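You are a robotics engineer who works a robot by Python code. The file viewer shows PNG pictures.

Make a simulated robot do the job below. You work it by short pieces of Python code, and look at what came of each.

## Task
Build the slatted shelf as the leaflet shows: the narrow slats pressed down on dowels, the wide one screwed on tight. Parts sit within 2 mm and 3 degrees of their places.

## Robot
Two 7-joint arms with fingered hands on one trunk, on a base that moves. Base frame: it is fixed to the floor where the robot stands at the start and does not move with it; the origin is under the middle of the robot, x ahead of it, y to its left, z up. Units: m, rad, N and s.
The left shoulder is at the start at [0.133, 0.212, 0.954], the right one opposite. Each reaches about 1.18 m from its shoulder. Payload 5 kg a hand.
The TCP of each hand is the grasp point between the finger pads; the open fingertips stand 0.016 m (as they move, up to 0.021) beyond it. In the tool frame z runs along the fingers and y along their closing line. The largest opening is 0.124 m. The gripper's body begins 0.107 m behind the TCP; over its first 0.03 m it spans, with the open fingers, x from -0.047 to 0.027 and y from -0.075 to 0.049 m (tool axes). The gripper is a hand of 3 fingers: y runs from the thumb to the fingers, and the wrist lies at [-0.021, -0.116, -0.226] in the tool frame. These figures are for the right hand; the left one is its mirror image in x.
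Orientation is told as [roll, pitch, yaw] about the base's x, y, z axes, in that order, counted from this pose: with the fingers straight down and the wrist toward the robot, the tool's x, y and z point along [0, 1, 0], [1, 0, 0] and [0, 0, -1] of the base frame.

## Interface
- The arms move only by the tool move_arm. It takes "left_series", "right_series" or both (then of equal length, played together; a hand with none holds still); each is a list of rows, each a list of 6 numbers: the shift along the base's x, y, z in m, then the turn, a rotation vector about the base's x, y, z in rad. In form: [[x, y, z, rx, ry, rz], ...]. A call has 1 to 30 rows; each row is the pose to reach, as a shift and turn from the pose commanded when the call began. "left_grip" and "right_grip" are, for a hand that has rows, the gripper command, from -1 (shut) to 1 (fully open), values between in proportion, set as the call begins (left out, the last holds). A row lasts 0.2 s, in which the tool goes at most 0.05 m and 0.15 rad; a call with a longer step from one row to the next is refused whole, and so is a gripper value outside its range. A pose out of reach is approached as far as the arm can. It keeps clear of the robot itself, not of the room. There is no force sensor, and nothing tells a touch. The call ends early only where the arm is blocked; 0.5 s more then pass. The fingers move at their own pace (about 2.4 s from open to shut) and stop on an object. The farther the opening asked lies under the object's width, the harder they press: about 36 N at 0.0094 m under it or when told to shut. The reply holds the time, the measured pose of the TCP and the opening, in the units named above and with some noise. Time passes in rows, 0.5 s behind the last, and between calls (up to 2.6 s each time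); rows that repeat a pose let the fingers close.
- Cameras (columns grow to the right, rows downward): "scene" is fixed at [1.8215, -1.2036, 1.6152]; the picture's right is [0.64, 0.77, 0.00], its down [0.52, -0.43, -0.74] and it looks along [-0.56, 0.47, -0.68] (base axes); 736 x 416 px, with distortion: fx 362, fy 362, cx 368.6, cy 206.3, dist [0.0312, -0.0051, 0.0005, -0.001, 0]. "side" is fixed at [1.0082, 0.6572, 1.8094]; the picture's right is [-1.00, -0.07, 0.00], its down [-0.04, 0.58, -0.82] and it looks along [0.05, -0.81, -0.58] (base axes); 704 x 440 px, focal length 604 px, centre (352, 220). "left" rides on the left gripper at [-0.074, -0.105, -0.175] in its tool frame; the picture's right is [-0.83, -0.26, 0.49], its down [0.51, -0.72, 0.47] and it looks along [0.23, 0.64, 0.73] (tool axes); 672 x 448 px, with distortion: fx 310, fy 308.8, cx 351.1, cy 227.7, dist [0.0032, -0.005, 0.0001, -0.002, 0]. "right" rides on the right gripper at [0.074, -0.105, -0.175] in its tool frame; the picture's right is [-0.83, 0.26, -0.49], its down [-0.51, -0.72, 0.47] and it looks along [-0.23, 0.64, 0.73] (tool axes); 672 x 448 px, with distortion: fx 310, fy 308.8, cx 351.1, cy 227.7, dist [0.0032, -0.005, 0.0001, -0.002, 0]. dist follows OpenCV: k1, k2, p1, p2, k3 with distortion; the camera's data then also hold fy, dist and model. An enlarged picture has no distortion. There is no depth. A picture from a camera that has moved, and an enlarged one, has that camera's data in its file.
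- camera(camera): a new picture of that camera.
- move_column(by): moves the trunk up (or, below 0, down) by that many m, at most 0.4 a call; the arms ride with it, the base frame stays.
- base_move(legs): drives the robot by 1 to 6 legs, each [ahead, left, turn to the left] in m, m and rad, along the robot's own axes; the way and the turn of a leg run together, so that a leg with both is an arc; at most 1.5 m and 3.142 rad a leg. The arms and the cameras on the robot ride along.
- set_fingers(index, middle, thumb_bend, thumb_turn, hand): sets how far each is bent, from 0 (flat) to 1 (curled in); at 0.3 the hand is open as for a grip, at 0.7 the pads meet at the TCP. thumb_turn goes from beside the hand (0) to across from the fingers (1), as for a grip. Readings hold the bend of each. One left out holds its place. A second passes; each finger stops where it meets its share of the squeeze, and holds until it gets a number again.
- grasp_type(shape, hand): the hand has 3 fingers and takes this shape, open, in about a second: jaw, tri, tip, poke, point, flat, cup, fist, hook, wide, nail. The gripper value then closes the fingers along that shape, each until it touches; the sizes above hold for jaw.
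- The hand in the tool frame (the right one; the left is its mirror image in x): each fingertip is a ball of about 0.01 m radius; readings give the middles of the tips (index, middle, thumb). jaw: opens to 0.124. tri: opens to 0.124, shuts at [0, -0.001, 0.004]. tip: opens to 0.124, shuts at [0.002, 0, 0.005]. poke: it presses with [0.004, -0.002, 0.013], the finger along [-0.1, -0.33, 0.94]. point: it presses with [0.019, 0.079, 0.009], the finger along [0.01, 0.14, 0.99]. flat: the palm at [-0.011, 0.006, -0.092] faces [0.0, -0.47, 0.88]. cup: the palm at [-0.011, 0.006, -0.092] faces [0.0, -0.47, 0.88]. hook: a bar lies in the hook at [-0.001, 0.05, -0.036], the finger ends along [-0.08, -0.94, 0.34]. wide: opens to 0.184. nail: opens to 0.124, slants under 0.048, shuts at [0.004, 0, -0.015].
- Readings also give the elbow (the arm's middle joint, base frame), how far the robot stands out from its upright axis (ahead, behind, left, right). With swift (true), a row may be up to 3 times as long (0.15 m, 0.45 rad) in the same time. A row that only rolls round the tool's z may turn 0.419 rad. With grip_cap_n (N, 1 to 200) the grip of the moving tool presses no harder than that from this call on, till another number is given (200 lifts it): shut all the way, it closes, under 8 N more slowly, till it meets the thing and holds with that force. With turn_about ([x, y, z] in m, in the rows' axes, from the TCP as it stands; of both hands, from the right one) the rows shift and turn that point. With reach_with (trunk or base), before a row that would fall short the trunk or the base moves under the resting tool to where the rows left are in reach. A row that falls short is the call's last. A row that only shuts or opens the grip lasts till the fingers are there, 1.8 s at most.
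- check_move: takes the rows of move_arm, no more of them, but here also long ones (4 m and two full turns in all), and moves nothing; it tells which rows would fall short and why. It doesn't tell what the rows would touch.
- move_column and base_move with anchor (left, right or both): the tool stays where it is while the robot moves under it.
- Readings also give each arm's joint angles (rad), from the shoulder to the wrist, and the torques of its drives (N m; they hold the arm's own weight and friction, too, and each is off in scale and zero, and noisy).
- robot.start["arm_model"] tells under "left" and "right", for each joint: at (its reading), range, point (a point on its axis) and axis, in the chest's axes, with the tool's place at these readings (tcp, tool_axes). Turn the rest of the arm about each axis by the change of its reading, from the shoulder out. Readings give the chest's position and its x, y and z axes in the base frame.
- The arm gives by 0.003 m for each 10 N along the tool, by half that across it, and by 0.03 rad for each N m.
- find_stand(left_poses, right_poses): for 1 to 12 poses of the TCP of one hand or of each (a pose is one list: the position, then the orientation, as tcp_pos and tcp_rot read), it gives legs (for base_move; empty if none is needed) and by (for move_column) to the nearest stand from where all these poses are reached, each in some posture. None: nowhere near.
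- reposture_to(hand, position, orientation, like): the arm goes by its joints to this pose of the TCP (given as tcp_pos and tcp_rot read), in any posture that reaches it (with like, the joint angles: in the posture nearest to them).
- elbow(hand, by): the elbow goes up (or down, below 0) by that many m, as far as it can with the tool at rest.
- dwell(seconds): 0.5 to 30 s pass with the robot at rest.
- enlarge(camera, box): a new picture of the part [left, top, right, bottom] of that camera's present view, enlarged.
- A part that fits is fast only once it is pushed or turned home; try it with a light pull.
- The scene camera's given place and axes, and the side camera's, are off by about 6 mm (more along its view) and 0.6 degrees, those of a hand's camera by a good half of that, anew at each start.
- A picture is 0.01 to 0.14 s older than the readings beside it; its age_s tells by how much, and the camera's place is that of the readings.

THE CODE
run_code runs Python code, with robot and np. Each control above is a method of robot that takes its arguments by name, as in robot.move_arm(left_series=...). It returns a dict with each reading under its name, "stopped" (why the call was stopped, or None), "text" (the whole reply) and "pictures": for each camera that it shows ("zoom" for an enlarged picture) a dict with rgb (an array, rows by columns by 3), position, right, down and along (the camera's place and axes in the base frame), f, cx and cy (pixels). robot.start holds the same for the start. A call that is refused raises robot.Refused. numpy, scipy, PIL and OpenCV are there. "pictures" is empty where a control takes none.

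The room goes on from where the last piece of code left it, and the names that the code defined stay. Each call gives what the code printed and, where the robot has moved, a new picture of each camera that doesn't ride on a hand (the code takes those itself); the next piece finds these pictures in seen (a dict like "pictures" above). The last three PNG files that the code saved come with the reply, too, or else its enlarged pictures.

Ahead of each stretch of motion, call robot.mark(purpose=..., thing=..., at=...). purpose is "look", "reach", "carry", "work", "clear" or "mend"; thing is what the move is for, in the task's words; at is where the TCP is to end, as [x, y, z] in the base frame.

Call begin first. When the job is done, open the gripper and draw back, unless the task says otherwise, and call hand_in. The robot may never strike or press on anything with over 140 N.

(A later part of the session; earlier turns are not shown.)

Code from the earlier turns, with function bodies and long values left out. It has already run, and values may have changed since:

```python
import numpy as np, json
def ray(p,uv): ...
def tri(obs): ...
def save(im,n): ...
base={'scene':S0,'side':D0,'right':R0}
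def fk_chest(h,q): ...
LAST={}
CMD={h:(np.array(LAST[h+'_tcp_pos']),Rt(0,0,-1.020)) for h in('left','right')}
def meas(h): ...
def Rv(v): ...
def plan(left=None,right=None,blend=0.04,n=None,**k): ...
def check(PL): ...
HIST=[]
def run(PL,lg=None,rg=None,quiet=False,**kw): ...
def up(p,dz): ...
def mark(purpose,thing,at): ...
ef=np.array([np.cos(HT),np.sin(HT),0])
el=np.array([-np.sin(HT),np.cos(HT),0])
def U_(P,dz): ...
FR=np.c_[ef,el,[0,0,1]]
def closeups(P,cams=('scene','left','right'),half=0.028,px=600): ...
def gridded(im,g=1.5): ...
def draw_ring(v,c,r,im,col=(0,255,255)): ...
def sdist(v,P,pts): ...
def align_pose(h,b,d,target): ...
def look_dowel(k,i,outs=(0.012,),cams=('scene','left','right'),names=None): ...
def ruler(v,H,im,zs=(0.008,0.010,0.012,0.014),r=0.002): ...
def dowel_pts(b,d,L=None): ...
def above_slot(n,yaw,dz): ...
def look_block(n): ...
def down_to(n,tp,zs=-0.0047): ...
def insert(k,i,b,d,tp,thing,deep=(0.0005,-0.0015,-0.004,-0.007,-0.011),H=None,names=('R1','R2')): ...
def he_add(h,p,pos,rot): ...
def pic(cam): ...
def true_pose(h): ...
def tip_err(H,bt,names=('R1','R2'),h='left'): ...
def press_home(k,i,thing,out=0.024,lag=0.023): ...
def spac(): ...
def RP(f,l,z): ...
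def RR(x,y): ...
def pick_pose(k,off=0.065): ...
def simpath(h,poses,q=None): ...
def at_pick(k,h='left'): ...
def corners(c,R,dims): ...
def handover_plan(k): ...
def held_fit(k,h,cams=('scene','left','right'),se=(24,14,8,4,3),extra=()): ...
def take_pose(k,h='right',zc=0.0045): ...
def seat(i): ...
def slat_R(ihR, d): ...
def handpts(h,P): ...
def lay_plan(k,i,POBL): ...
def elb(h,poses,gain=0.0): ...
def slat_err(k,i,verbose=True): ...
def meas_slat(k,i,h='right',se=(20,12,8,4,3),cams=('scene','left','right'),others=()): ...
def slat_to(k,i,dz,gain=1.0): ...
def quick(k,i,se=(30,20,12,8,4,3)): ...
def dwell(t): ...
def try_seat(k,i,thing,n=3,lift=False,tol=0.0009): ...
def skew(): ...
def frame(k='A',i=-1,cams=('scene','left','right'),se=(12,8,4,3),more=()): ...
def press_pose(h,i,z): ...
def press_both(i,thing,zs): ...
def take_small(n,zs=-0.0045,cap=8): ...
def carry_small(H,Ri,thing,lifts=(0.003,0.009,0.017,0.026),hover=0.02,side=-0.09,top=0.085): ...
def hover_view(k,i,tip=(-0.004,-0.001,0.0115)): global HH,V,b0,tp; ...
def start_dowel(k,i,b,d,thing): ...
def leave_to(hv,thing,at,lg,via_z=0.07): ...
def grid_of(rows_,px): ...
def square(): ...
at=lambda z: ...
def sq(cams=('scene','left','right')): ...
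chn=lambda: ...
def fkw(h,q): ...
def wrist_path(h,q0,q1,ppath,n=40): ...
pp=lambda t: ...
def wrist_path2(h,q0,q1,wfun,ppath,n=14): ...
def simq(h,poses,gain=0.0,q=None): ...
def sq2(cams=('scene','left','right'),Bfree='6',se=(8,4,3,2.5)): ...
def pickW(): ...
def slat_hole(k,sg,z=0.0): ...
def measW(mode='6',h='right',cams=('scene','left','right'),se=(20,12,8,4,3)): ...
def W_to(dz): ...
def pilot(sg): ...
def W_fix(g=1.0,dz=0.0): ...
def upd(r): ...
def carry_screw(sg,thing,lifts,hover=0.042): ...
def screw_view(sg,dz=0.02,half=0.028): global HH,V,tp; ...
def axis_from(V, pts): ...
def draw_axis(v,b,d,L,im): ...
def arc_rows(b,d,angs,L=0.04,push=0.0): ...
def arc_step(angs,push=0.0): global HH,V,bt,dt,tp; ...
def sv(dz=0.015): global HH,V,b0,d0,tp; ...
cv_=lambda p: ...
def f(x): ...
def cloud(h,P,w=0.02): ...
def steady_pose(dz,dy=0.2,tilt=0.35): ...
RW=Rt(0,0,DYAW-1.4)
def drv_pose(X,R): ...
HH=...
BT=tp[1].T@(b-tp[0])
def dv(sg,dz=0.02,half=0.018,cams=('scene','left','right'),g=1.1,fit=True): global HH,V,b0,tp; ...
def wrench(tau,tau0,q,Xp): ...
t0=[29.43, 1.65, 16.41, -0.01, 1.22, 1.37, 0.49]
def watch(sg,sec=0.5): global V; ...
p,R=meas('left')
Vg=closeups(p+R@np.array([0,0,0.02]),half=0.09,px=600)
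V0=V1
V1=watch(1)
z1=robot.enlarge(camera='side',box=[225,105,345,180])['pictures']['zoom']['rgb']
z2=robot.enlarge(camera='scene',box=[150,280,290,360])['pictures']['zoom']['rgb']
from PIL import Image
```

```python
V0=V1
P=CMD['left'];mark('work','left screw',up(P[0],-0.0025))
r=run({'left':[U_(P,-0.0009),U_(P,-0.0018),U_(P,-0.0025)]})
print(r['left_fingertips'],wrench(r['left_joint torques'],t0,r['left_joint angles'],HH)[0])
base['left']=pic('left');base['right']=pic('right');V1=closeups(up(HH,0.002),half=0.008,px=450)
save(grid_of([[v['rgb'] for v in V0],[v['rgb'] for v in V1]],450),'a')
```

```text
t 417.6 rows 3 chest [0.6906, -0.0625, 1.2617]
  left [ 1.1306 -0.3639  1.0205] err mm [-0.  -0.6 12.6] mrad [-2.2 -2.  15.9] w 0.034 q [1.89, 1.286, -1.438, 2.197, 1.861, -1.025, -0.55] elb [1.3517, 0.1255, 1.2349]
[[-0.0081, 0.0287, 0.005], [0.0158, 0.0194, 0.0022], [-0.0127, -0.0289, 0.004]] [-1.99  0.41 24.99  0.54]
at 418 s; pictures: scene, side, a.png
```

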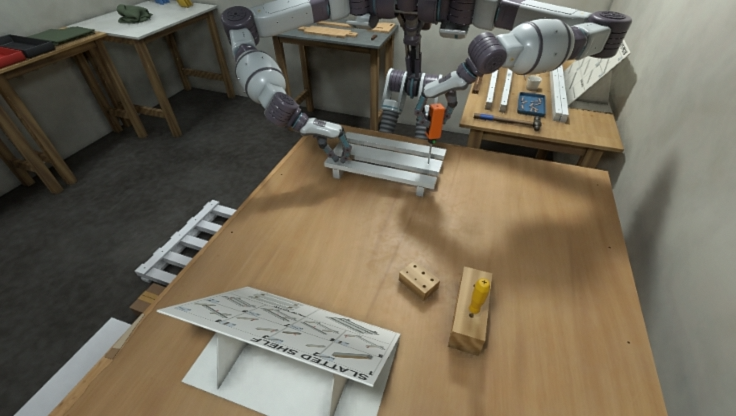

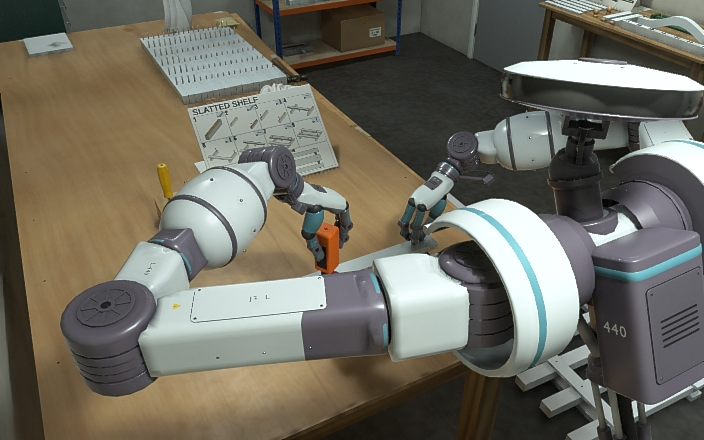

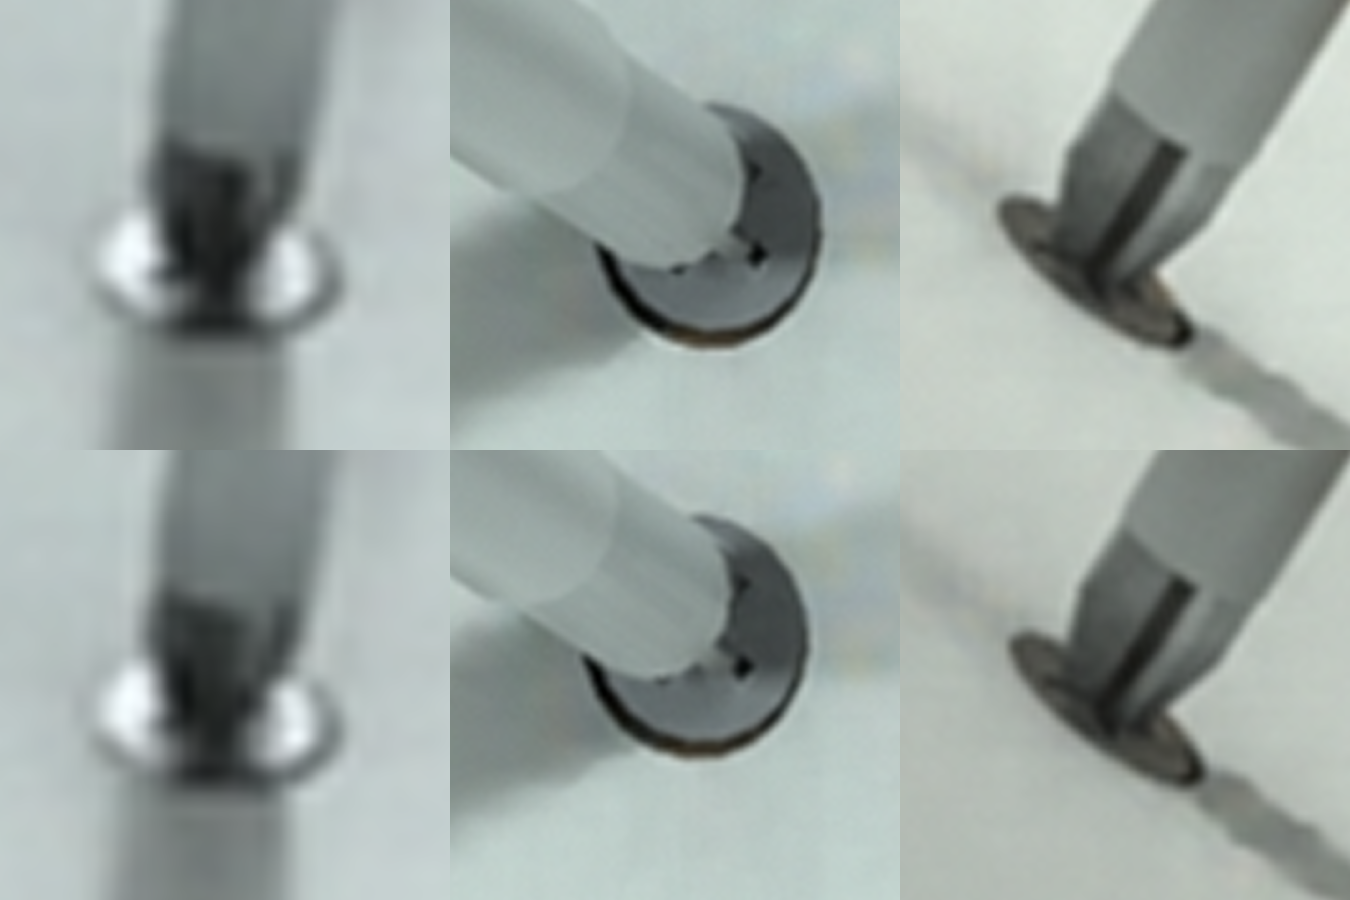

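```python
for L,C in HIST[-16:]:
    p=np.array(L['left_tcp_pos'])
    print(L['clock'],'z',round((p[2])*1000,1),'lag',round((p[2]-C['left'][0][2])*1000,1),L['left_joint torques'],wrench(L['left_joint torques'],t0,L['left_joint angles'],HH)[0],L['left_fingertips'],L['left_tcp_rot'][2])
print(t0)
```

```text
348.2 z 881.2 lag 0.7 [38.55, 4.28, 15.32, 8.7, 1.6, 0.77, 0.43] [-1.17  8.06 -7.87  1.59] [[-0.0066, 0.009, -0.0142], [0.0122, -0.0033, -0.0708], [-0.0025, -0.011, -0.0167]] -2.419
349.3 z 872.6 lag 1.1 [38.18, 4.14, 14.6, 8.84, 1.65, 0.62, 0.51] [-0.01  7.76 -7.51  1.76] [[-0.0066, 0.009, -0.0142], [0.0122, -0.0033, -0.0708], [-0.0025, -0.011, -0.0167]] -2.419
351.3 z 873.0 lag -0.5 [38.92, 4.92, 15.18, 9.14, 1.65, 0.73, 0.47] [-0.79  8.26 -8.17  1.64] [[-0.0052, 0.016, -0.0139], [0.0122, -0.0043, -0.0573], [-0.0033, -0.0178, -0.0179]] -2.42
352.9 z 933.7 lag 0.2 [38.64, 2.62, 15.14, 5.37, 1.26, 1.05, 0.44] [-0.59  4.09 -7.5   0.88] [[-0.0052, 0.016, -0.0139], [0.0122, -0.0043, -0.0573], [-0.0033, -0.0178, -0.0179]] -2.461
380.2 z 1052.6 lag 0.9 [55.07, -0.01, 12.11, 0.34, 0.22, 1.34, 0.34] [-12.34  -8.87 -13.46  -0.33] [[-0.0085, 0.0385, 0.0043], [0.0159, 0.0389, 0.0051], [-0.0003, -0.0399, 0.0029]] -1.003
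382.4 z 975.8 lag -1.4 [55.06, 2.0, 11.43, 1.26, 0.12, 1.35, 0.5] [-12.3   -8.64 -10.83  -0.36] [[-0.0085, 0.0385, 0.0043], [0.0159, 0.0389, 0.0051], [-0.0003, -0.0399, 0.0029]] -1.005
384.1 z 975.8 lag -1.4 [55.44, 1.16, 12.85, 0.65, 0.29, 1.32, 0.35] [-13.84  -9.4  -12.53   0.04] [[-0.0086, 0.0267, 0.005], [0.0158, 0.0272, 0.0051], [0.001, -0.029, 0.0027]] -1.005
386.0 z 1063.9 lag 1.7 [57.79, -1.1, 13.41, 1.25, 0.35, 1.59, 0.42] [-14.71  -9.42 -16.17   0.12] [[-0.0078, 0.0269, 0.0051], [0.0158, 0.0272, 0.0051], [0.001, -0.029, 0.0027]] -1.003
390.0 z 1057.1 lag -0.5 [29.21, 1.1, 16.5, -0.89, 1.41, 1.29, 0.48] [ 0.28 -0.11 -0.69  0.04] [[-0.0076, 0.0268, 0.0041], [0.0158, 0.0272, 0.0051], [0.001, -0.029, 0.0027]] -2.402
390.8 z 1045.6 lag -2.3 [29.43, 1.65, 16.41, -0.01, 1.22, 1.37, 0.49] [0. 0. 0. 0.] [[-0.0076, 0.0268, 0.0041], [0.0158, 0.0272, 0.0051], [0.001, -0.029, 0.0027]] -2.402
392.1 z 1044.9 lag 2.2 [27.22, 1.82, 14.17, 0.22, 0.96, 0.99, 0.37] [-0.02  0.3   4.8   0.09] [[-0.0076, 0.0268, 0.0041], [0.0158, 0.0272, 0.0051], [0.001, -0.029, 0.0027]] -2.402
393.3 z 1042.3 lag 6.6 [20.91, 1.98, 9.42, 0.3, -0.12, -0.1, 0.19] [-0.52  0.02 16.86  0.07] [[-0.0068, 0.026, 0.0041], [0.0155, 0.0275, 0.0035], [0.001, -0.029, 0.0027]] -2.4
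404.0 z 1034.4 lag 9.1 [20.15, 1.82, 9.13, 0.27, -0.03, -0.06, 0.04] [-0.6   0.54 17.78  0.25] [[-0.0096, 0.0272, 0.0053], [0.0155, 0.0275, 0.0035], [-0.0008, -0.0287, 0.0027]] -2.395
410.1 z 1026.1 lag 13.2 [14.25, 1.33, 3.32, 0.72, -1.12, -0.69, -0.46] [-2.04  1.85 32.    0.56] [[-0.0083, 0.0266, 0.0049], [0.0161, 0.0219, 0.0026], [-0.0097, -0.0292, 0.0032]] -2.393
414.7 z 1022.6 lag 12.2 [16.87, 1.99, 5.9, 0.85, -0.78, -0.3, -0.44] [-1.84  1.5  26.07  0.61] [[-0.0081, 0.0287, 0.005], [0.0158, 0.0214, 0.0029], [-0.01, -0.0293, 0.0034]] -2.393
417.6 z 1020.5 lag 12.6 [17.24, 2.44, 6.38, 0.02, -1.02, -0.46, -0.46] [-1.99  0.41 24.99  0.54] [[-0.0081, 0.0287, 0.005], [0.0158, 0.0194, 0.0022], [-0.0127, -0.0289, 0.004]] -2.393
[29.43, 1.65, 16.41, -0.01, 1.22, 1.37, 0.49]
at 418 s; pictures: none, as the robot has not moved
```

```python
pc,Rc=chn()
for q in ([1.895, 1.286, -1.438, 2.199, 1.862, -1.03, -0.548],[1.892, 1.286, -1.438, 2.199, 1.862, -1.028, -0.55],[1.89, 1.286, -1.438, 2.197, 1.861, -1.025, -0.55]):
    p,R,pts,ax=fk_chest('left',np.array(q));print(((Rc@p+pc)*1000).round(1))
for L,C in HIST[-7:]:
    p,R,pts,ax=fk_chest('left',np.array(L['left_joint angles']));print(L['clock'],((np.array(L['chest axes']).T@p+np.array(L['chest position']))*1000).round(1),np.array(L['left_tcp_pos'])*1000,(C['left'][0]*1000).round(1))
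Z,e=measW('flat',h=None,se=(8,4,3))
HH=slat_hole('W',1,0.009);tp=true_pose('left');print('HH',HH,'tp',tp[0],'tip pred',(FR.T@(tp[0]+tp[1]@BT-HH)*1000).round(1))
V=closeups(up(HH,0.0),half=0.007,px=600)
save(grid_of([[draw_ring(v,HH,0.004,v['rgb'].copy()) for v in V],[v['rgb'] for v in V]],600),'a')
```

```text
[1131.1 -363.7 1022.3]
[1130.8 -363.6 1021.1]
[1131.5 -364.4 1020.3]
390.8 [1131.4 -361.1 1049.2] [1130.6 -362.3 1045.6] [1132.5 -363.5 1047.9]
392.1 [1132.7 -362.5 1045. ] [1132.7 -364.  1044.9] [1132.7 -364.  1042.7]
393.3 [1131.9 -363.2 1041.7] [1130.9 -364.1 1042.3] [1130.9 -363.8 1035.7]
404.0 [1131.3 -363.7 1034.4] [1130.4 -364.8 1034.4] [1130.9 -363.8 1025.3]
410.1 [1130.4 -363.2 1025.5] [1129.2 -362.8 1026.1] [1130.6 -363.3 1012.9]
414.7 [1130.6 -363.6 1021.3] [1129.8 -363.4 1022.6] [1130.6 -363.3 1010.4]
417.6 [1131.5 -364.4 1020.3] [1130.6 -363.9 1020.5] [1130.6 -363.3 1007.9]
W hole minus pilot (fwd,left,up): right [-0.35  0.15  0.  ] left [0.11 0.15 0.  ] | slats vs rails [array([0.34, 0.13]), array([0.43, 0.06])] B-A -0.07 180.21
HH [ 1.1324 -0.3682  0.8536] tp [ 1.1304 -0.364   1.0199] tip pred [-0.  -0.2 -8. ]
at 418 s; pictures: a.png
```

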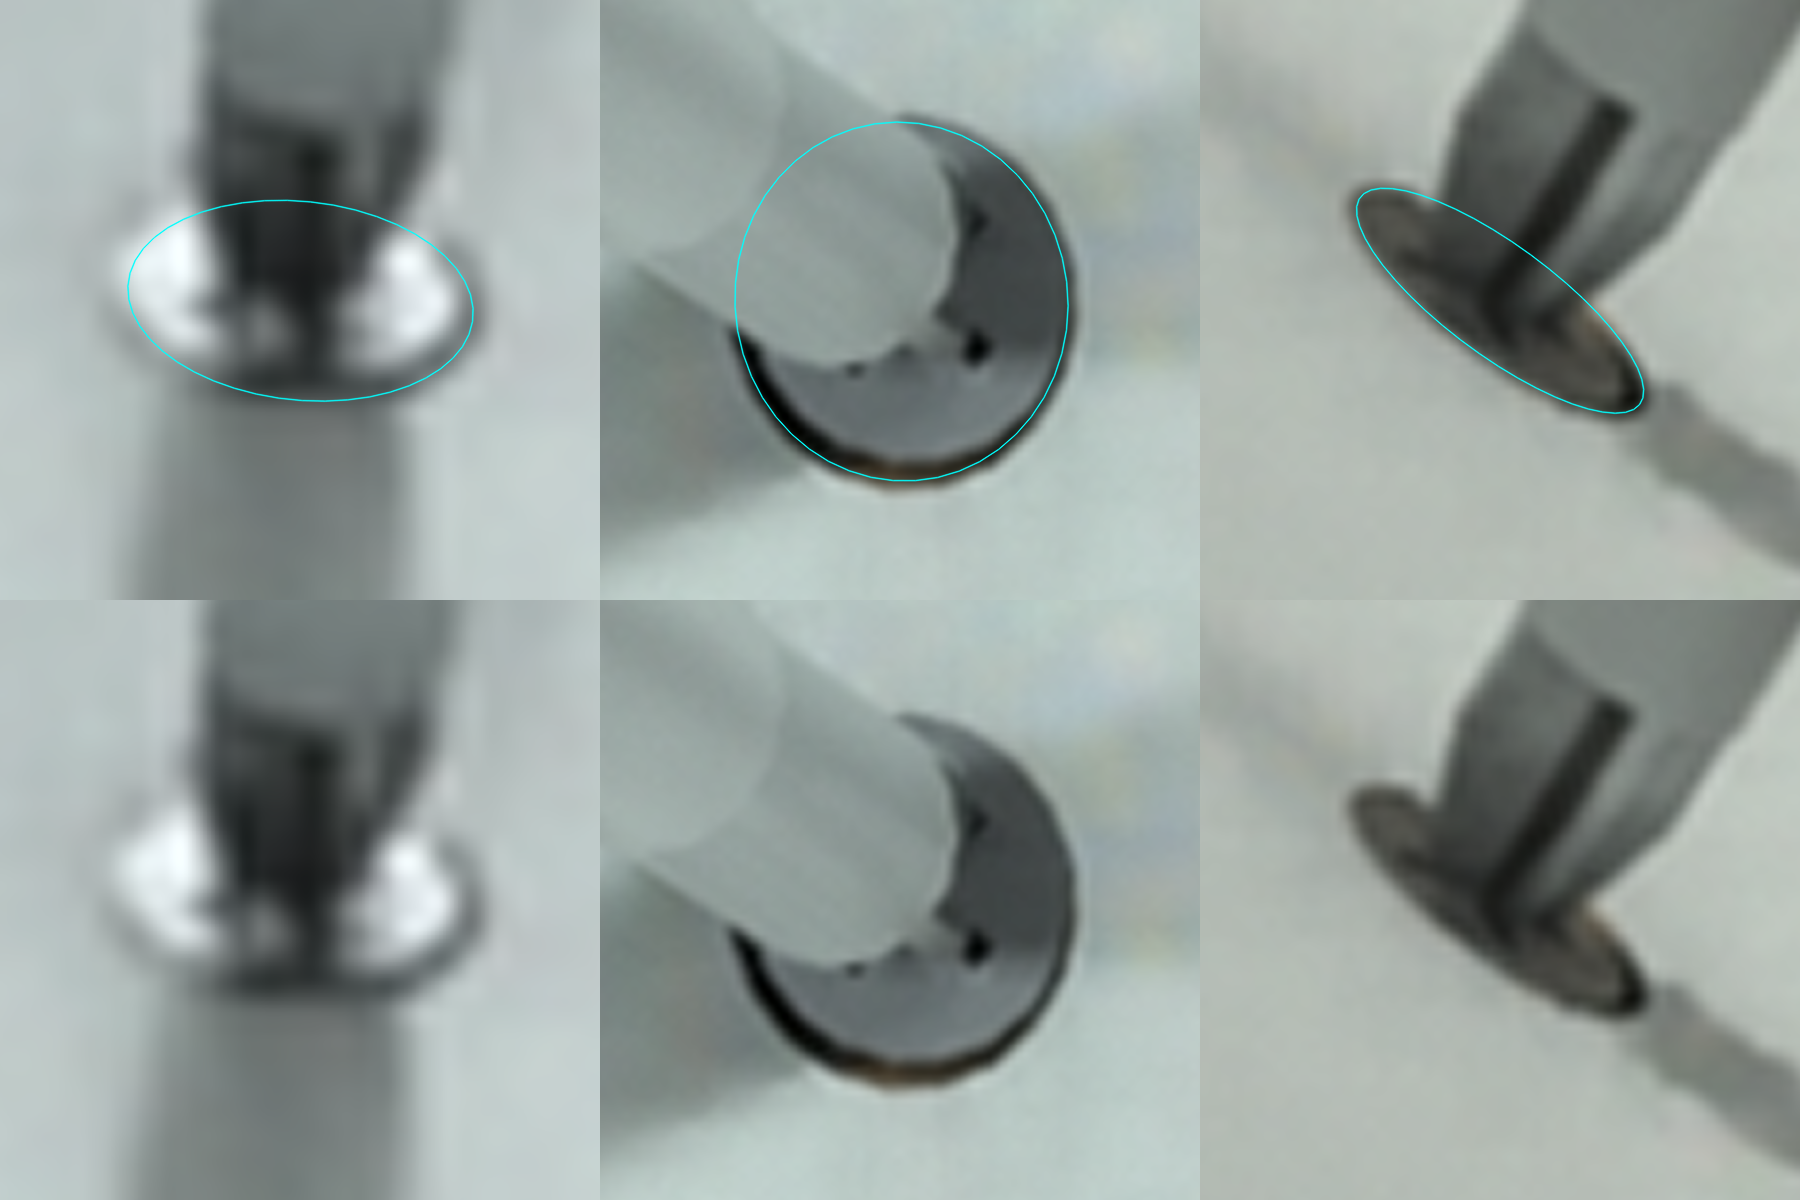

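```python
P=CMD['left']
goal=drv_pose(up(slat_hole('W',-1,0.009),0.032),RW)
w=[U_(P,0.026),(up(P[0],0.056)-0.03*el,RW),U_(goal,0.010),goal]
PL=plan(left=w,blend=0.02)
for p,R in PL['left']: print((FR.T@(p+R@BT-HH)*1000).round(1))
check(PL)
```

```text
[-1.  -0.6  0.3]
[ -1.  -19.5  25.6]
[ -0.9 -59.3  36.6]
[  -0.7 -103.3   37.6]
[  -0.6 -147.4   38.5]
[  -0.4 -191.5   39.5]
[  -0.3 -235.5   40.4]
[  -0.1 -274.    41.2]
[  -0.  -301.1   41.2]
[   0. -310.   32.]
10 rows: every row is in reach
left fingertips at the last pose, as now bent (base frame): [[0.84, -0.539, 1.055], [0.862, -0.551, 1.058], [0.879, -0.498, 1.057]]
at 418 s; pictures: scene, side
```

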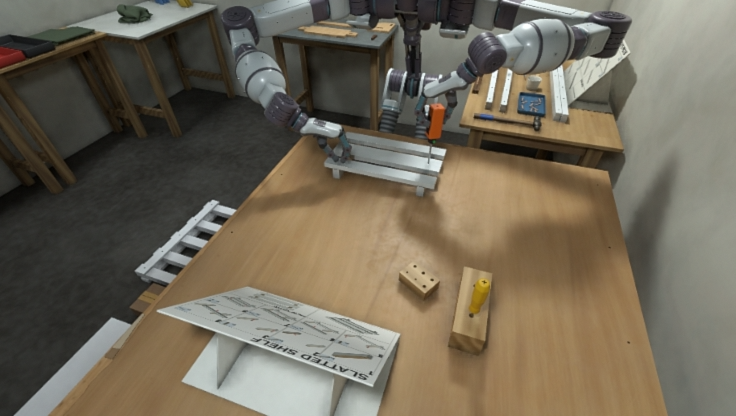

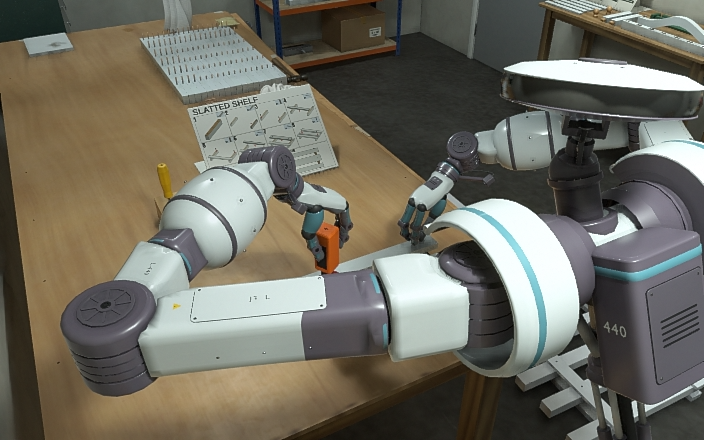

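```python
pre=[U_(P,0.008),U_(P,0.019),U_(P,0.033)]
c0=CMD['left'];CMD['left']=pre[-1]
PL=plan(left=[(up(P[0],0.058)-0.03*el,RW),U_(goal,0.010),goal],blend=0.02);CMD['left']=c0
PL['left']=pre+PL['left']
for p,R in PL['left']: print((FR.T@(p+R@BT-HH)*1000).round(1))
HR=slat_hole('W',-1,0.009)
pr,Rr=meas('right');print('right cam',FR.T@(pr+Rr@np.array([0.074,-0.105,-0.175])-HR),'wrist',FR.T@(pr+Rr@np.array([-0.021,-0.116,-0.226])-HR),'tcp',FR.T@(pr-HR))
print('left cam',FR.T@(goal[0]+RW@np.array([-0.074,-0.105,-0.175])-HR),'fingers',FR.T@(goal[0]+RW@np.array([0,0.07,-0.04])-HR))
```

```text
[ -1.    0.5 -12. ]
[-1.   0.5 -1. ]
[-1.   0.5 13. ]
[ -1. -14.  25.]
[ -1.  -39.8  37.4]
[ -0.8 -78.4  38.7]
[  -0.7 -119.8   39.3]
[  -0.5 -161.1   39.9]
[  -0.4 -202.4   40.5]
[  -0.2 -243.6   41. ]
[  -0.1 -278.1   41.5]
[  -0.  -302.5   41.1]
[   0. -310.   32.]
right cam [ 0.0471 -0.1551  0.1556] wrist [ 0.145  -0.1614  0.2017] tcp [0.0905 0.0087 0.0199]
left cam [-0.096   0.0903  0.3814] fingers [ 0.0087 -0.0683  0.2464]
at 418 s; pictures: none, as the robot has not moved
```

```python
mark('carry','screwdriver to the right screw',goal[0])
r=run(PL);print(r['left_fingertips'])
dv(-1,0.025,0.02)
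```

```text
t 420.9 rows 13 chest [0.6896, -0.0641, 1.2626]
  left [ 0.8653 -0.5255  1.0606] err mm [-1.   0.7  0.7] mrad [ 2.6 -4.4  0.9] w 0.0316 q [2.025, 0.623, -1.497, 2.142, 1.52, -0.995, 0.155] elb [1.3094, -0.1849, 1.2587]
[[-0.0074, 0.0272, 0.0051], [0.0155, 0.0223, 0.0034], [-0.0115, -0.0279, 0.003]]
W hole minus pilot (fwd,left,up): right [-0.37 -0.03  0.  ] left [ 0.19 -0.03  0.  ] | slats vs rails [array([0.27, 0.24]), array([0.35, 0.29])] B-A -0.2 180.09
pred tip [-0.3 -0.3 32.6] lag [-0.1 -0.5  0.6] [1.3 1.4 1.3] torques [41.83, -0.02, 17.19, -0.44, 0.25, 1.73, 0.58]
at 421 s; pictures: scene, side, a.png
```

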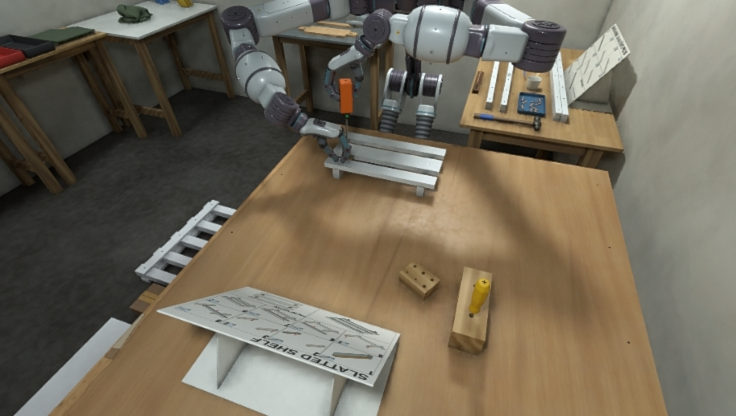

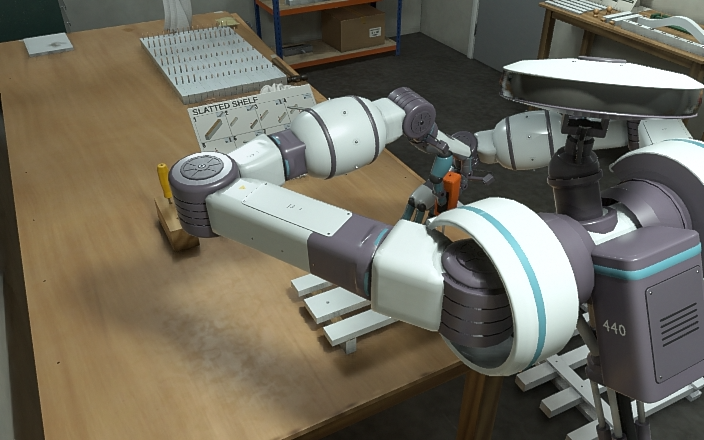

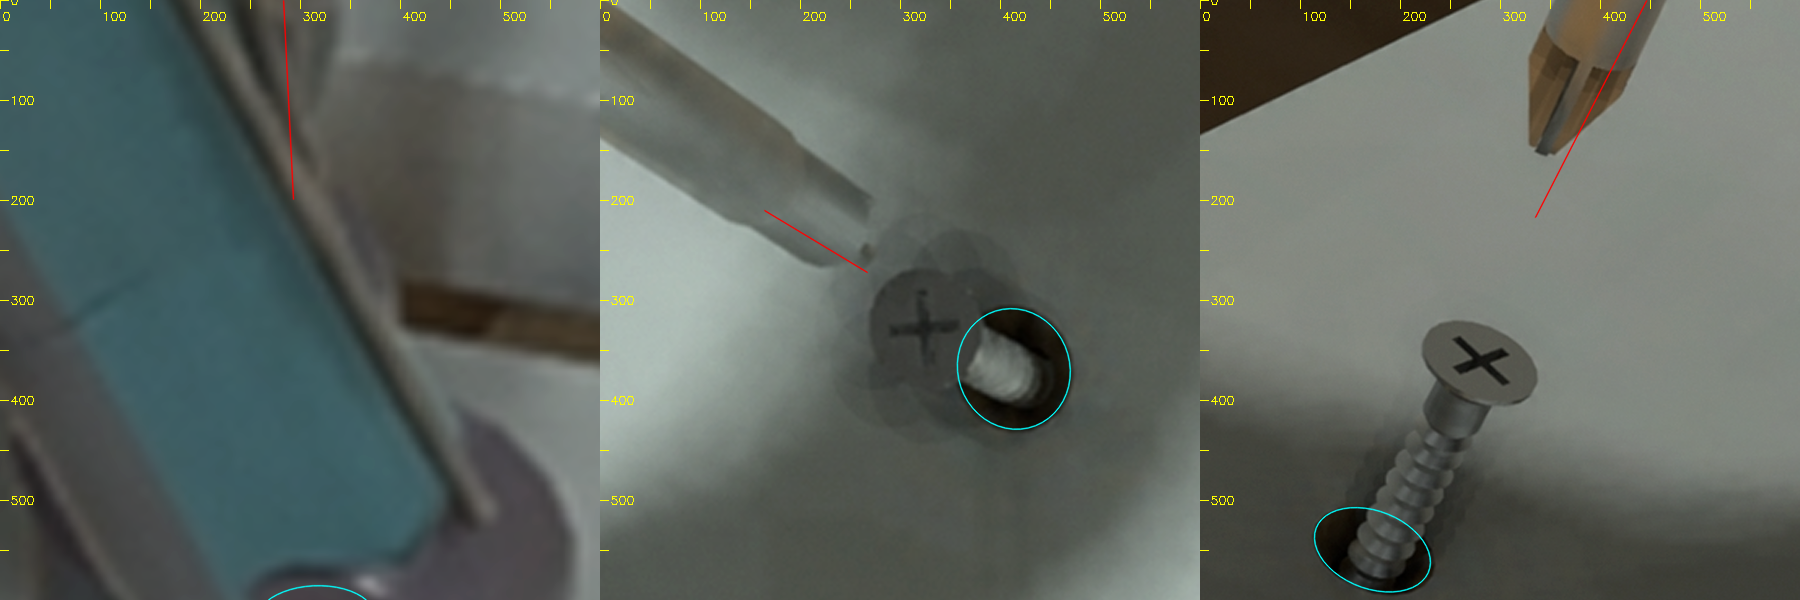

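```python
vs={v['src']:v for v in V}
HDc,res=tri([(vs['left'],np.array([323,328.])),(vs['right'],np.array([280,361.]))]);print('head',(FR.T@(HDc-HH)*1000).round(2),res)
b,res=tri([(vs['left'],np.array([266,246.])),(vs['right'],np.array([344,153.]))]);print('tip',(FR.T@(b-HH)*1000).round(2),res)
Va=closeups(b,('left','right'),half=0.008,px=600)
Vb=closeups(up(b,0.035),('scene','left','right'),half=0.045,px=600)
save(grid_of([[gridded(v['rgb'],1.3) for v in Va]+[np.zeros((600,600,3),np.uint8)],[draw_axis(v,b,np.array([0,0,1.]),0.08,gridded(v['rgb'],1.2)) for v in Vb]],600),'a')
```

```text
head [ 0.47  0.64 19.2 ] [1.526194143052058e-05, 1.5261941430150326e-05]
tip [-1.78 -0.59 37.27] [0.00019574381486245175, 0.00019574381486221092]
at 421 s; pictures: a.png
```

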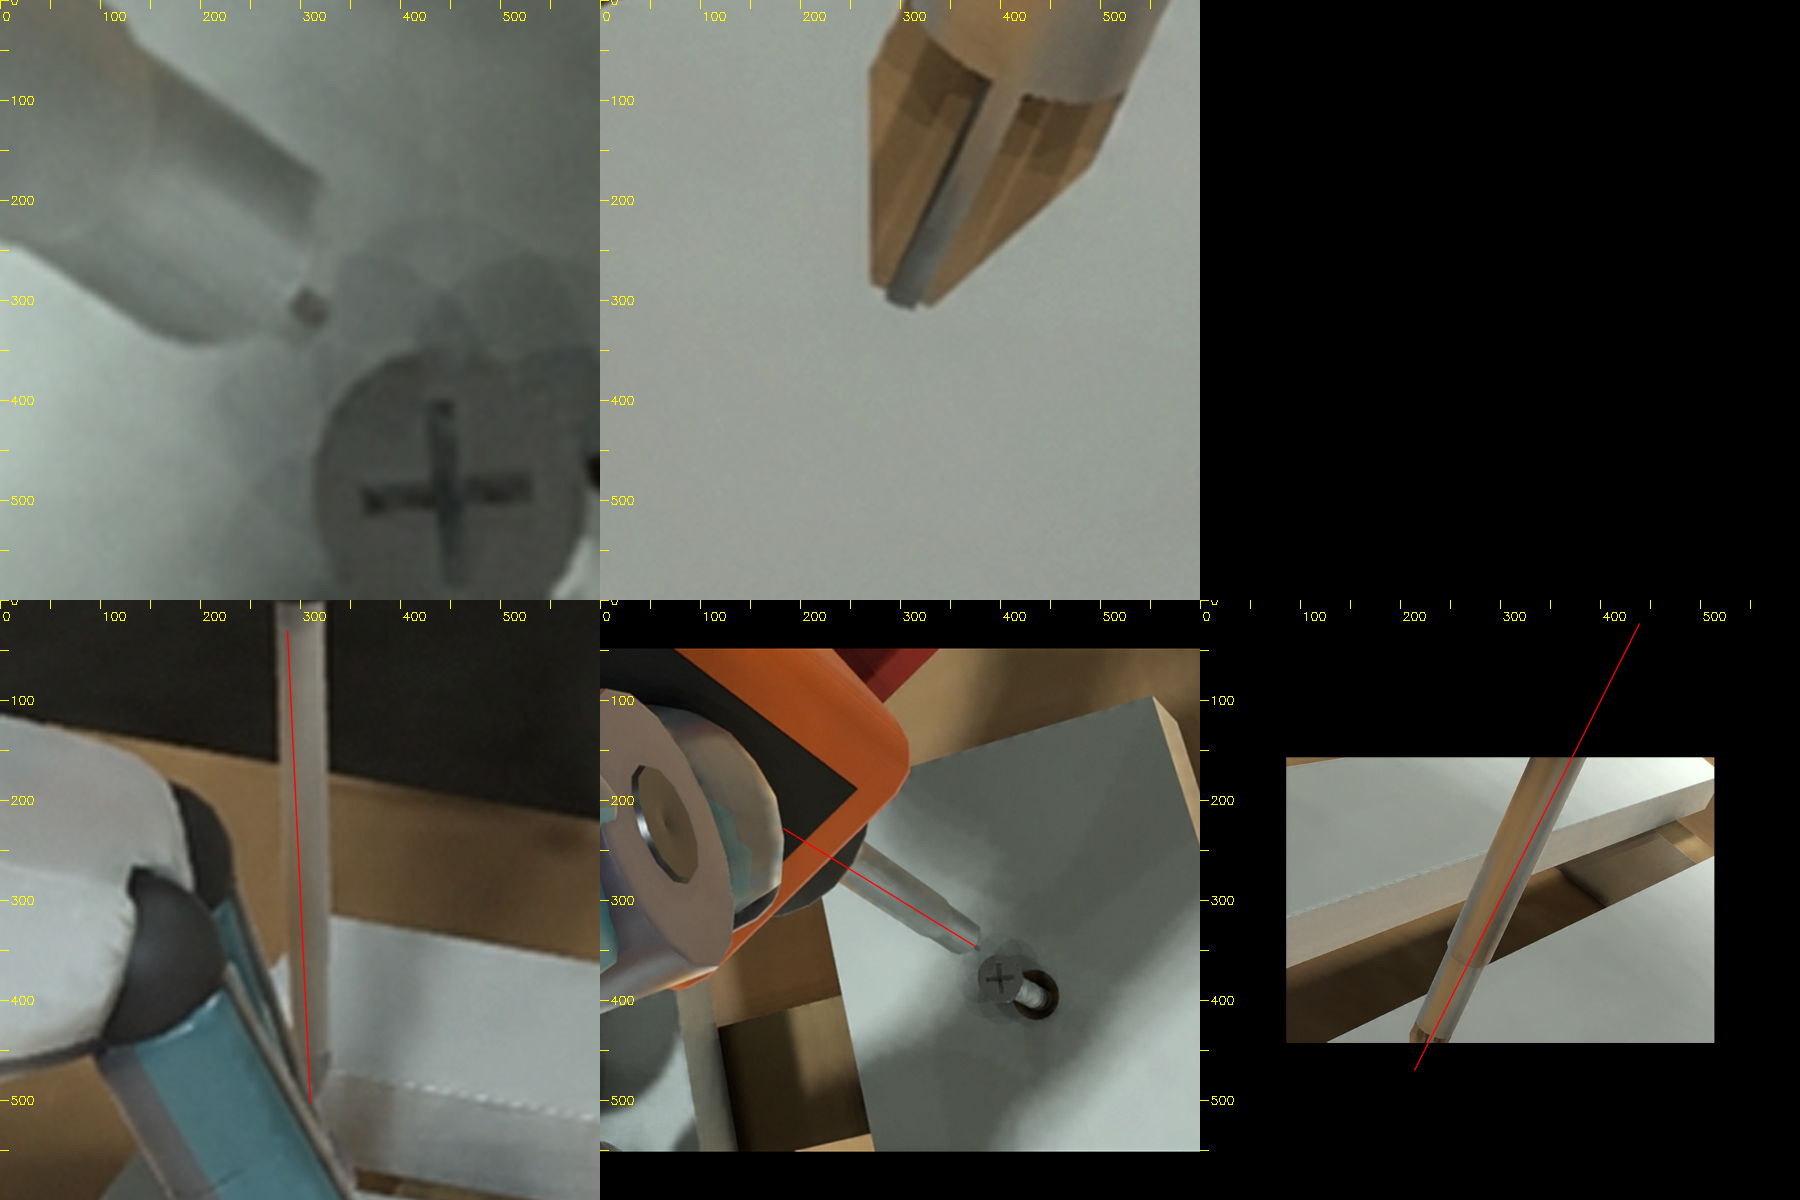

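```python
b,res=tri([(Va[0],np.array([302,300.])),(Va[1],np.array([302,298.]))]);print('tip',(FR.T@(b-HH)*1000).round(2),res)
L=[(Vb[0],(309,400),(302,0)),(Vb[1],(378,347),(253,262)),(Vb[2],(232,428),(359,157))]
N=np.array([np.cross(ray(v,np.array(a,float))[0],ray(v,np.array(c,float))[0]) for v,a,c in L]);N/=np.linalg.norm(N,axis=1)[:,None]
d=np.linalg.svd(N)[2][-1];d*=np.sign(d[2]);print('axis',FR.T@d,N@d)
print('BT new',(tp[1].T@(b-tp[0])*1000).round(1),'axis in tool',tp[1].T@-d, 'axis at TCP level',(tp[1].T@(b+d*0.1695-tp[0])*1000).round(1))
Vg=closeups(tp[0],('scene',),half=0.08,px=700)
z=robot.enlarge(camera='left',box=[0,0,448,299])['pictures']['zoom']['rgb']
save(grid_of([[Vg[0]['rgb'],z]],700),'a')
```

```text
tip [-1.81 -0.55 37.32] [3.780366226226407e-05, 3.780366226201834e-05]
axis [-0.0315  0.0142  0.9994] [-0.0014 -0.0035 -0.0033]
BT new [  2.4   1.3 169.6] axis in tool [0.0295 0.0213 0.9993] axis at TCP level [-2.6 -2.3  0.2]
at 421 s; pictures: a.png
```

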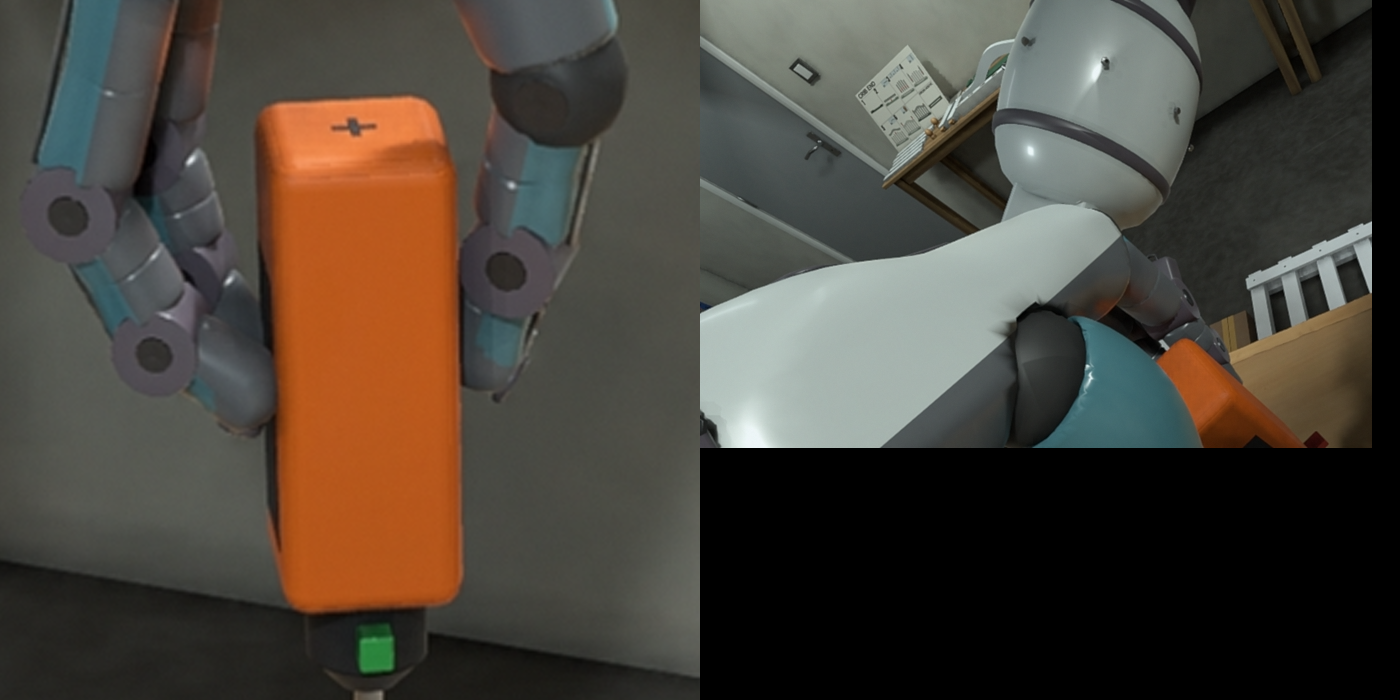

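```python
BT=tp[1].T@(b-tp[0]);AXT=tp[1].T@-d
a0=RW@AXT;zz=np.array([0,0,-1.]);cr=np.cross(a0,zz);RW2=Rv(cr/np.linalg.norm(cr)*np.arcsin(np.linalg.norm(cr)))@RW
print(RW2@AXT)
g=drv_pose(up(HDc,0.002),RW2)
mark('carry','screwdriver to the right screw',g[0])
PL=plan(left=[U_(g,0.006),g],blend=0.004,n=4)
r=run(PL)
dv(-1,0.019,0.008)
```

```text
[-0. -0. -1.]
t 422.1 rows 4 chest [0.6894, -0.064, 1.2626]
  left [ 0.867  -0.5336  1.0448] err mm [-1.8 -0.   0.4] mrad [-0.6 -1.5  1.2] w 0.0316 q [2.004, 0.606, -1.508, 2.101, 1.538, -1.002, 0.127] elb [1.3011, -0.1923, 1.2487]
W hole minus pilot (fwd,left,up): right [-0.34 -0.05  0.  ] left [ 0.15 -0.05  0.  ] | slats vs rails [array([0.23, 0.19]), array([0.43, 0.29])] B-A -0.21 180.04
pred tip [ 0.8 -0.7 21.5] lag [ 0.3 -1.7  0.3] [ 2.1 -1.3  1.9] torques [41.72, 0.43, 17.34, 0.2, 0.27, 1.7, 0.46]
at 422 s; pictures: scene, side, a.png
```

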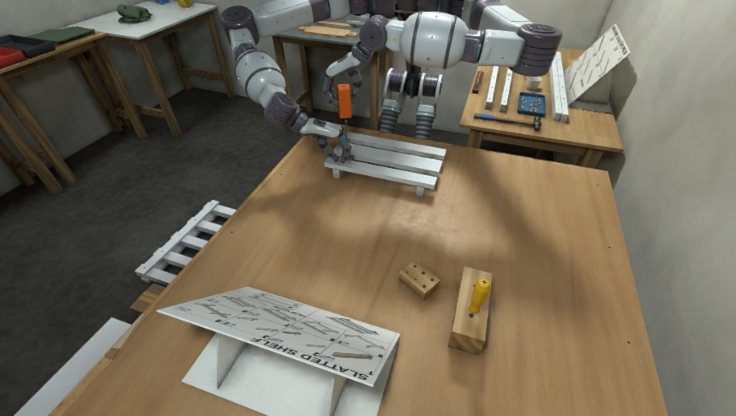

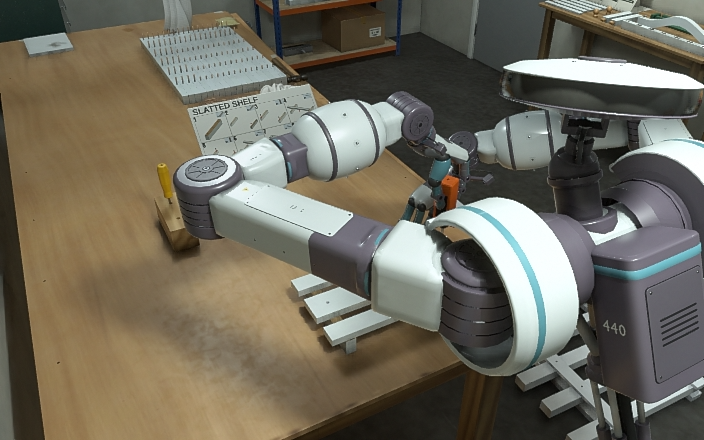

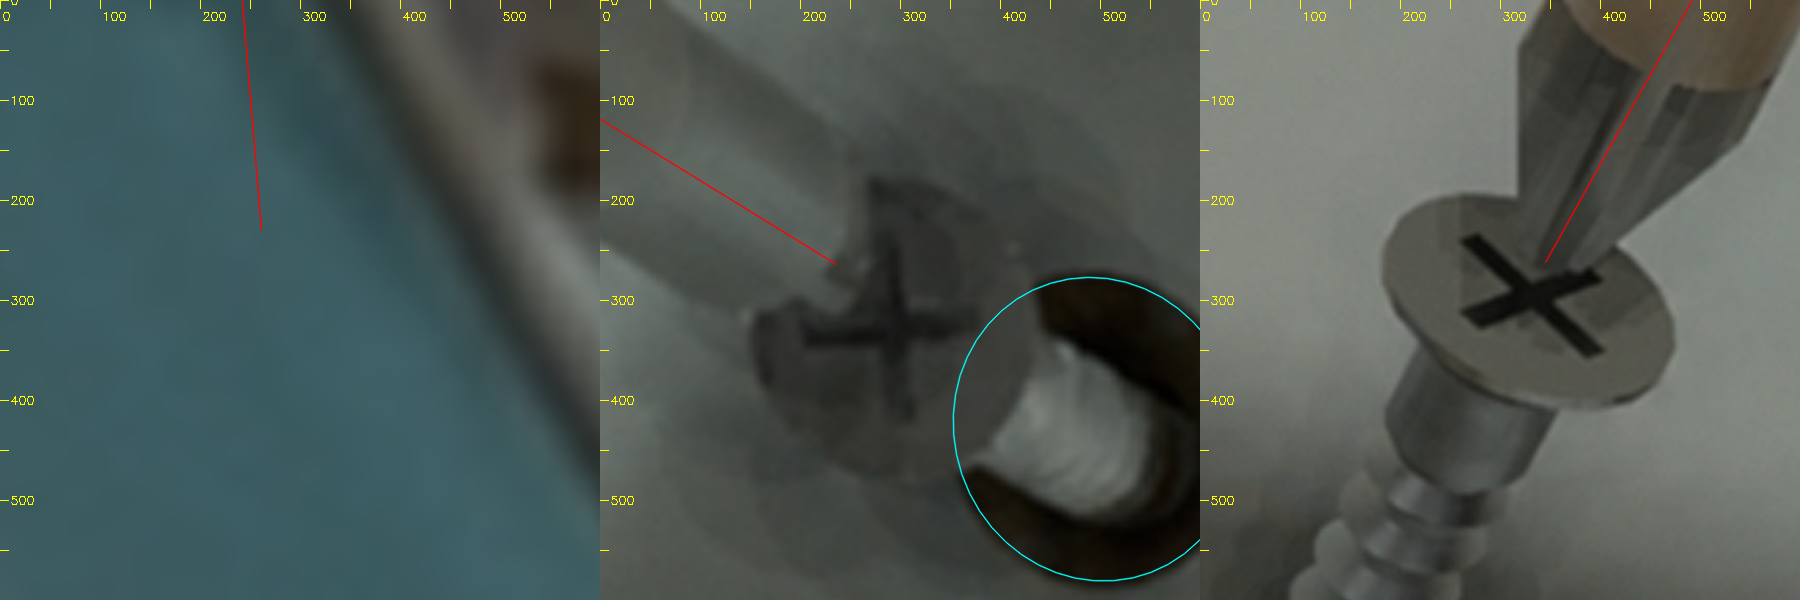

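```python
vs={v['src']:v for v in V}
HDc,res=tri([(vs['left'],np.array([293,330.])),(vs['right'],np.array([332,296.]))]);print('head',(FR.T@(HDc-HH)*1000).round(2),res)
b,res=tri([(vs['left'],np.array([238,268.])),(vs['right'],np.array([352,264.]))]);print('tip',(FR.T@(b-HH)*1000).round(2),res)
dl=HDc-b;dl[2]=0;print(FR.T@dl*1000)
P=CMD['left'];P1=(P[0]+dl*1.0,P[1])
t0=LAST['left_joint torques']
mark('work','right screw',up(P1[0],-0.0052))
r=run({'left':[U_(P1,-0.0005),U_(P1,-0.002),U_(P1,-0.0037),U_(P1,-0.0052)]})
dv(-1,0.019,0.008);print(wrench(r['left_joint torques'],t0,r['left_joint angles'],HH)[0])
```

```text
head [ 0.4   0.74 19.12] [4.8870039989420735e-05, 4.8870039989176356e-05]
tip [ 0.9  -0.54 21.49] [7.422784188784273e-05, 7.422784188783346e-05]
[-0.4952  1.2778  0.    ]
t 423.1 rows 4 chest [0.6902, -0.0623, 1.2623]
  left [ 0.8693 -0.5328  1.0415] err mm [-0.3 -0.3  2.3] mrad [-3.5 -1.4  0.2] w 0.0316 q [2.011, 0.613, -1.522, 2.105, 1.538, -0.99, 0.126] elb [1.3023, -0.1909, 1.2486]
W hole minus pilot (fwd,left,up): right [-0.43 -0.05  0.  ] left [ 0.15 -0.05  0.  ] | slats vs rails [array([0.36, 0.3 ]), array([0.36, 0.27])] B-A -0.14 180.12
pred tip [ 0.7  1.3 18.1] lag [ 0.1 -0.5  2.1] [-0.3 -3.1  1.8] torques [38.92, -0.01, 14.45, -0.01, 0.24, 0.92, 0.31]
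[ 0.12 -0.37  5.47  0.08]
at 423 s; pictures: scene, side, a.png
```

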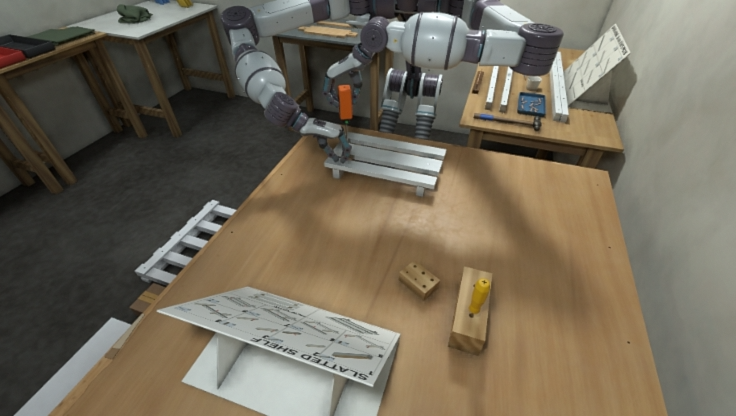

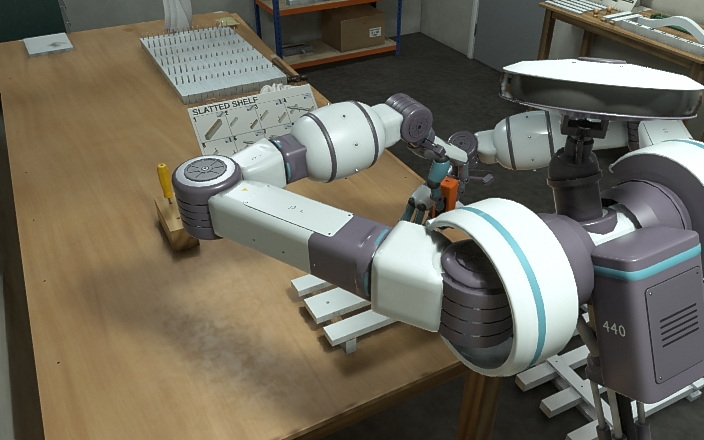

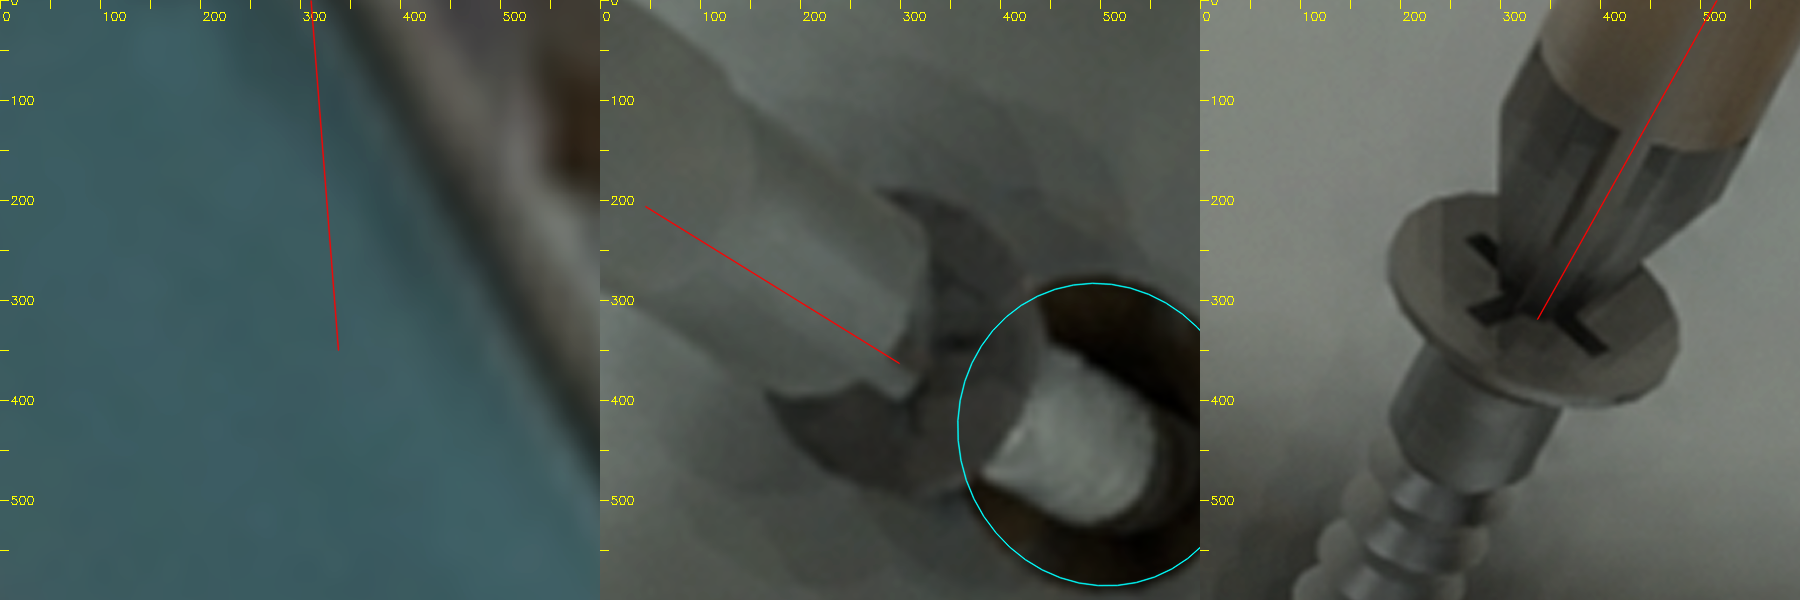

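```python
P=CMD['left'];sh=-0.0003*ef-0.0009*el
zs=np.cumsum([0.002,0.002,0.0015]+[0.0007]*14)
rows_=[(up(P[0]+sh*min(1,(i+1)/3),-z),P[1]) for i,z in enumerate(zs)]
mark('work','right screw',rows_[-1][0])
r=run({'left':rows_})
print(r['left_fingertips'],wrench(r['left_joint torques'],t0,r['left_joint angles'],HH)[0])
dv(-1,0.010,0.013)
```

```text
t 426.8 rows 17 chest [0.6907, -0.062, 1.2629]
  left [ 0.868  -0.5338  1.0317] err mm [-0.7 -1.1  7.8] mrad [-2.7  0.7  9.2] w 0.0316 q [1.995, 0.611, -1.527, 2.103, 1.515, -0.981, 0.136] elb [1.3052, -0.1907, 1.2426]
[[-0.0074, 0.0293, 0.005], [0.0159, 0.0212, 0.0033], [-0.014, -0.0276, 0.0026]] [-0.23  0.14 20.42  0.25]
W hole minus pilot (fwd,left,up): right [-0.21 -0.08  0.  ] left [ 0.16 -0.08  0.  ] | slats vs rails [array([0.36, 0.25]), array([0.38, 0.25])] B-A -0.1 180.1
pred tip [0.5 2.2 6.1] lag [0.6 1.1 5.4] [ 0.5 -2.5 11.5] torques [31.85, 0.14, 6.99, 0.51, -0.22, -0.54, -0.08]
at 431 s; pictures: scene, side, a.png
```

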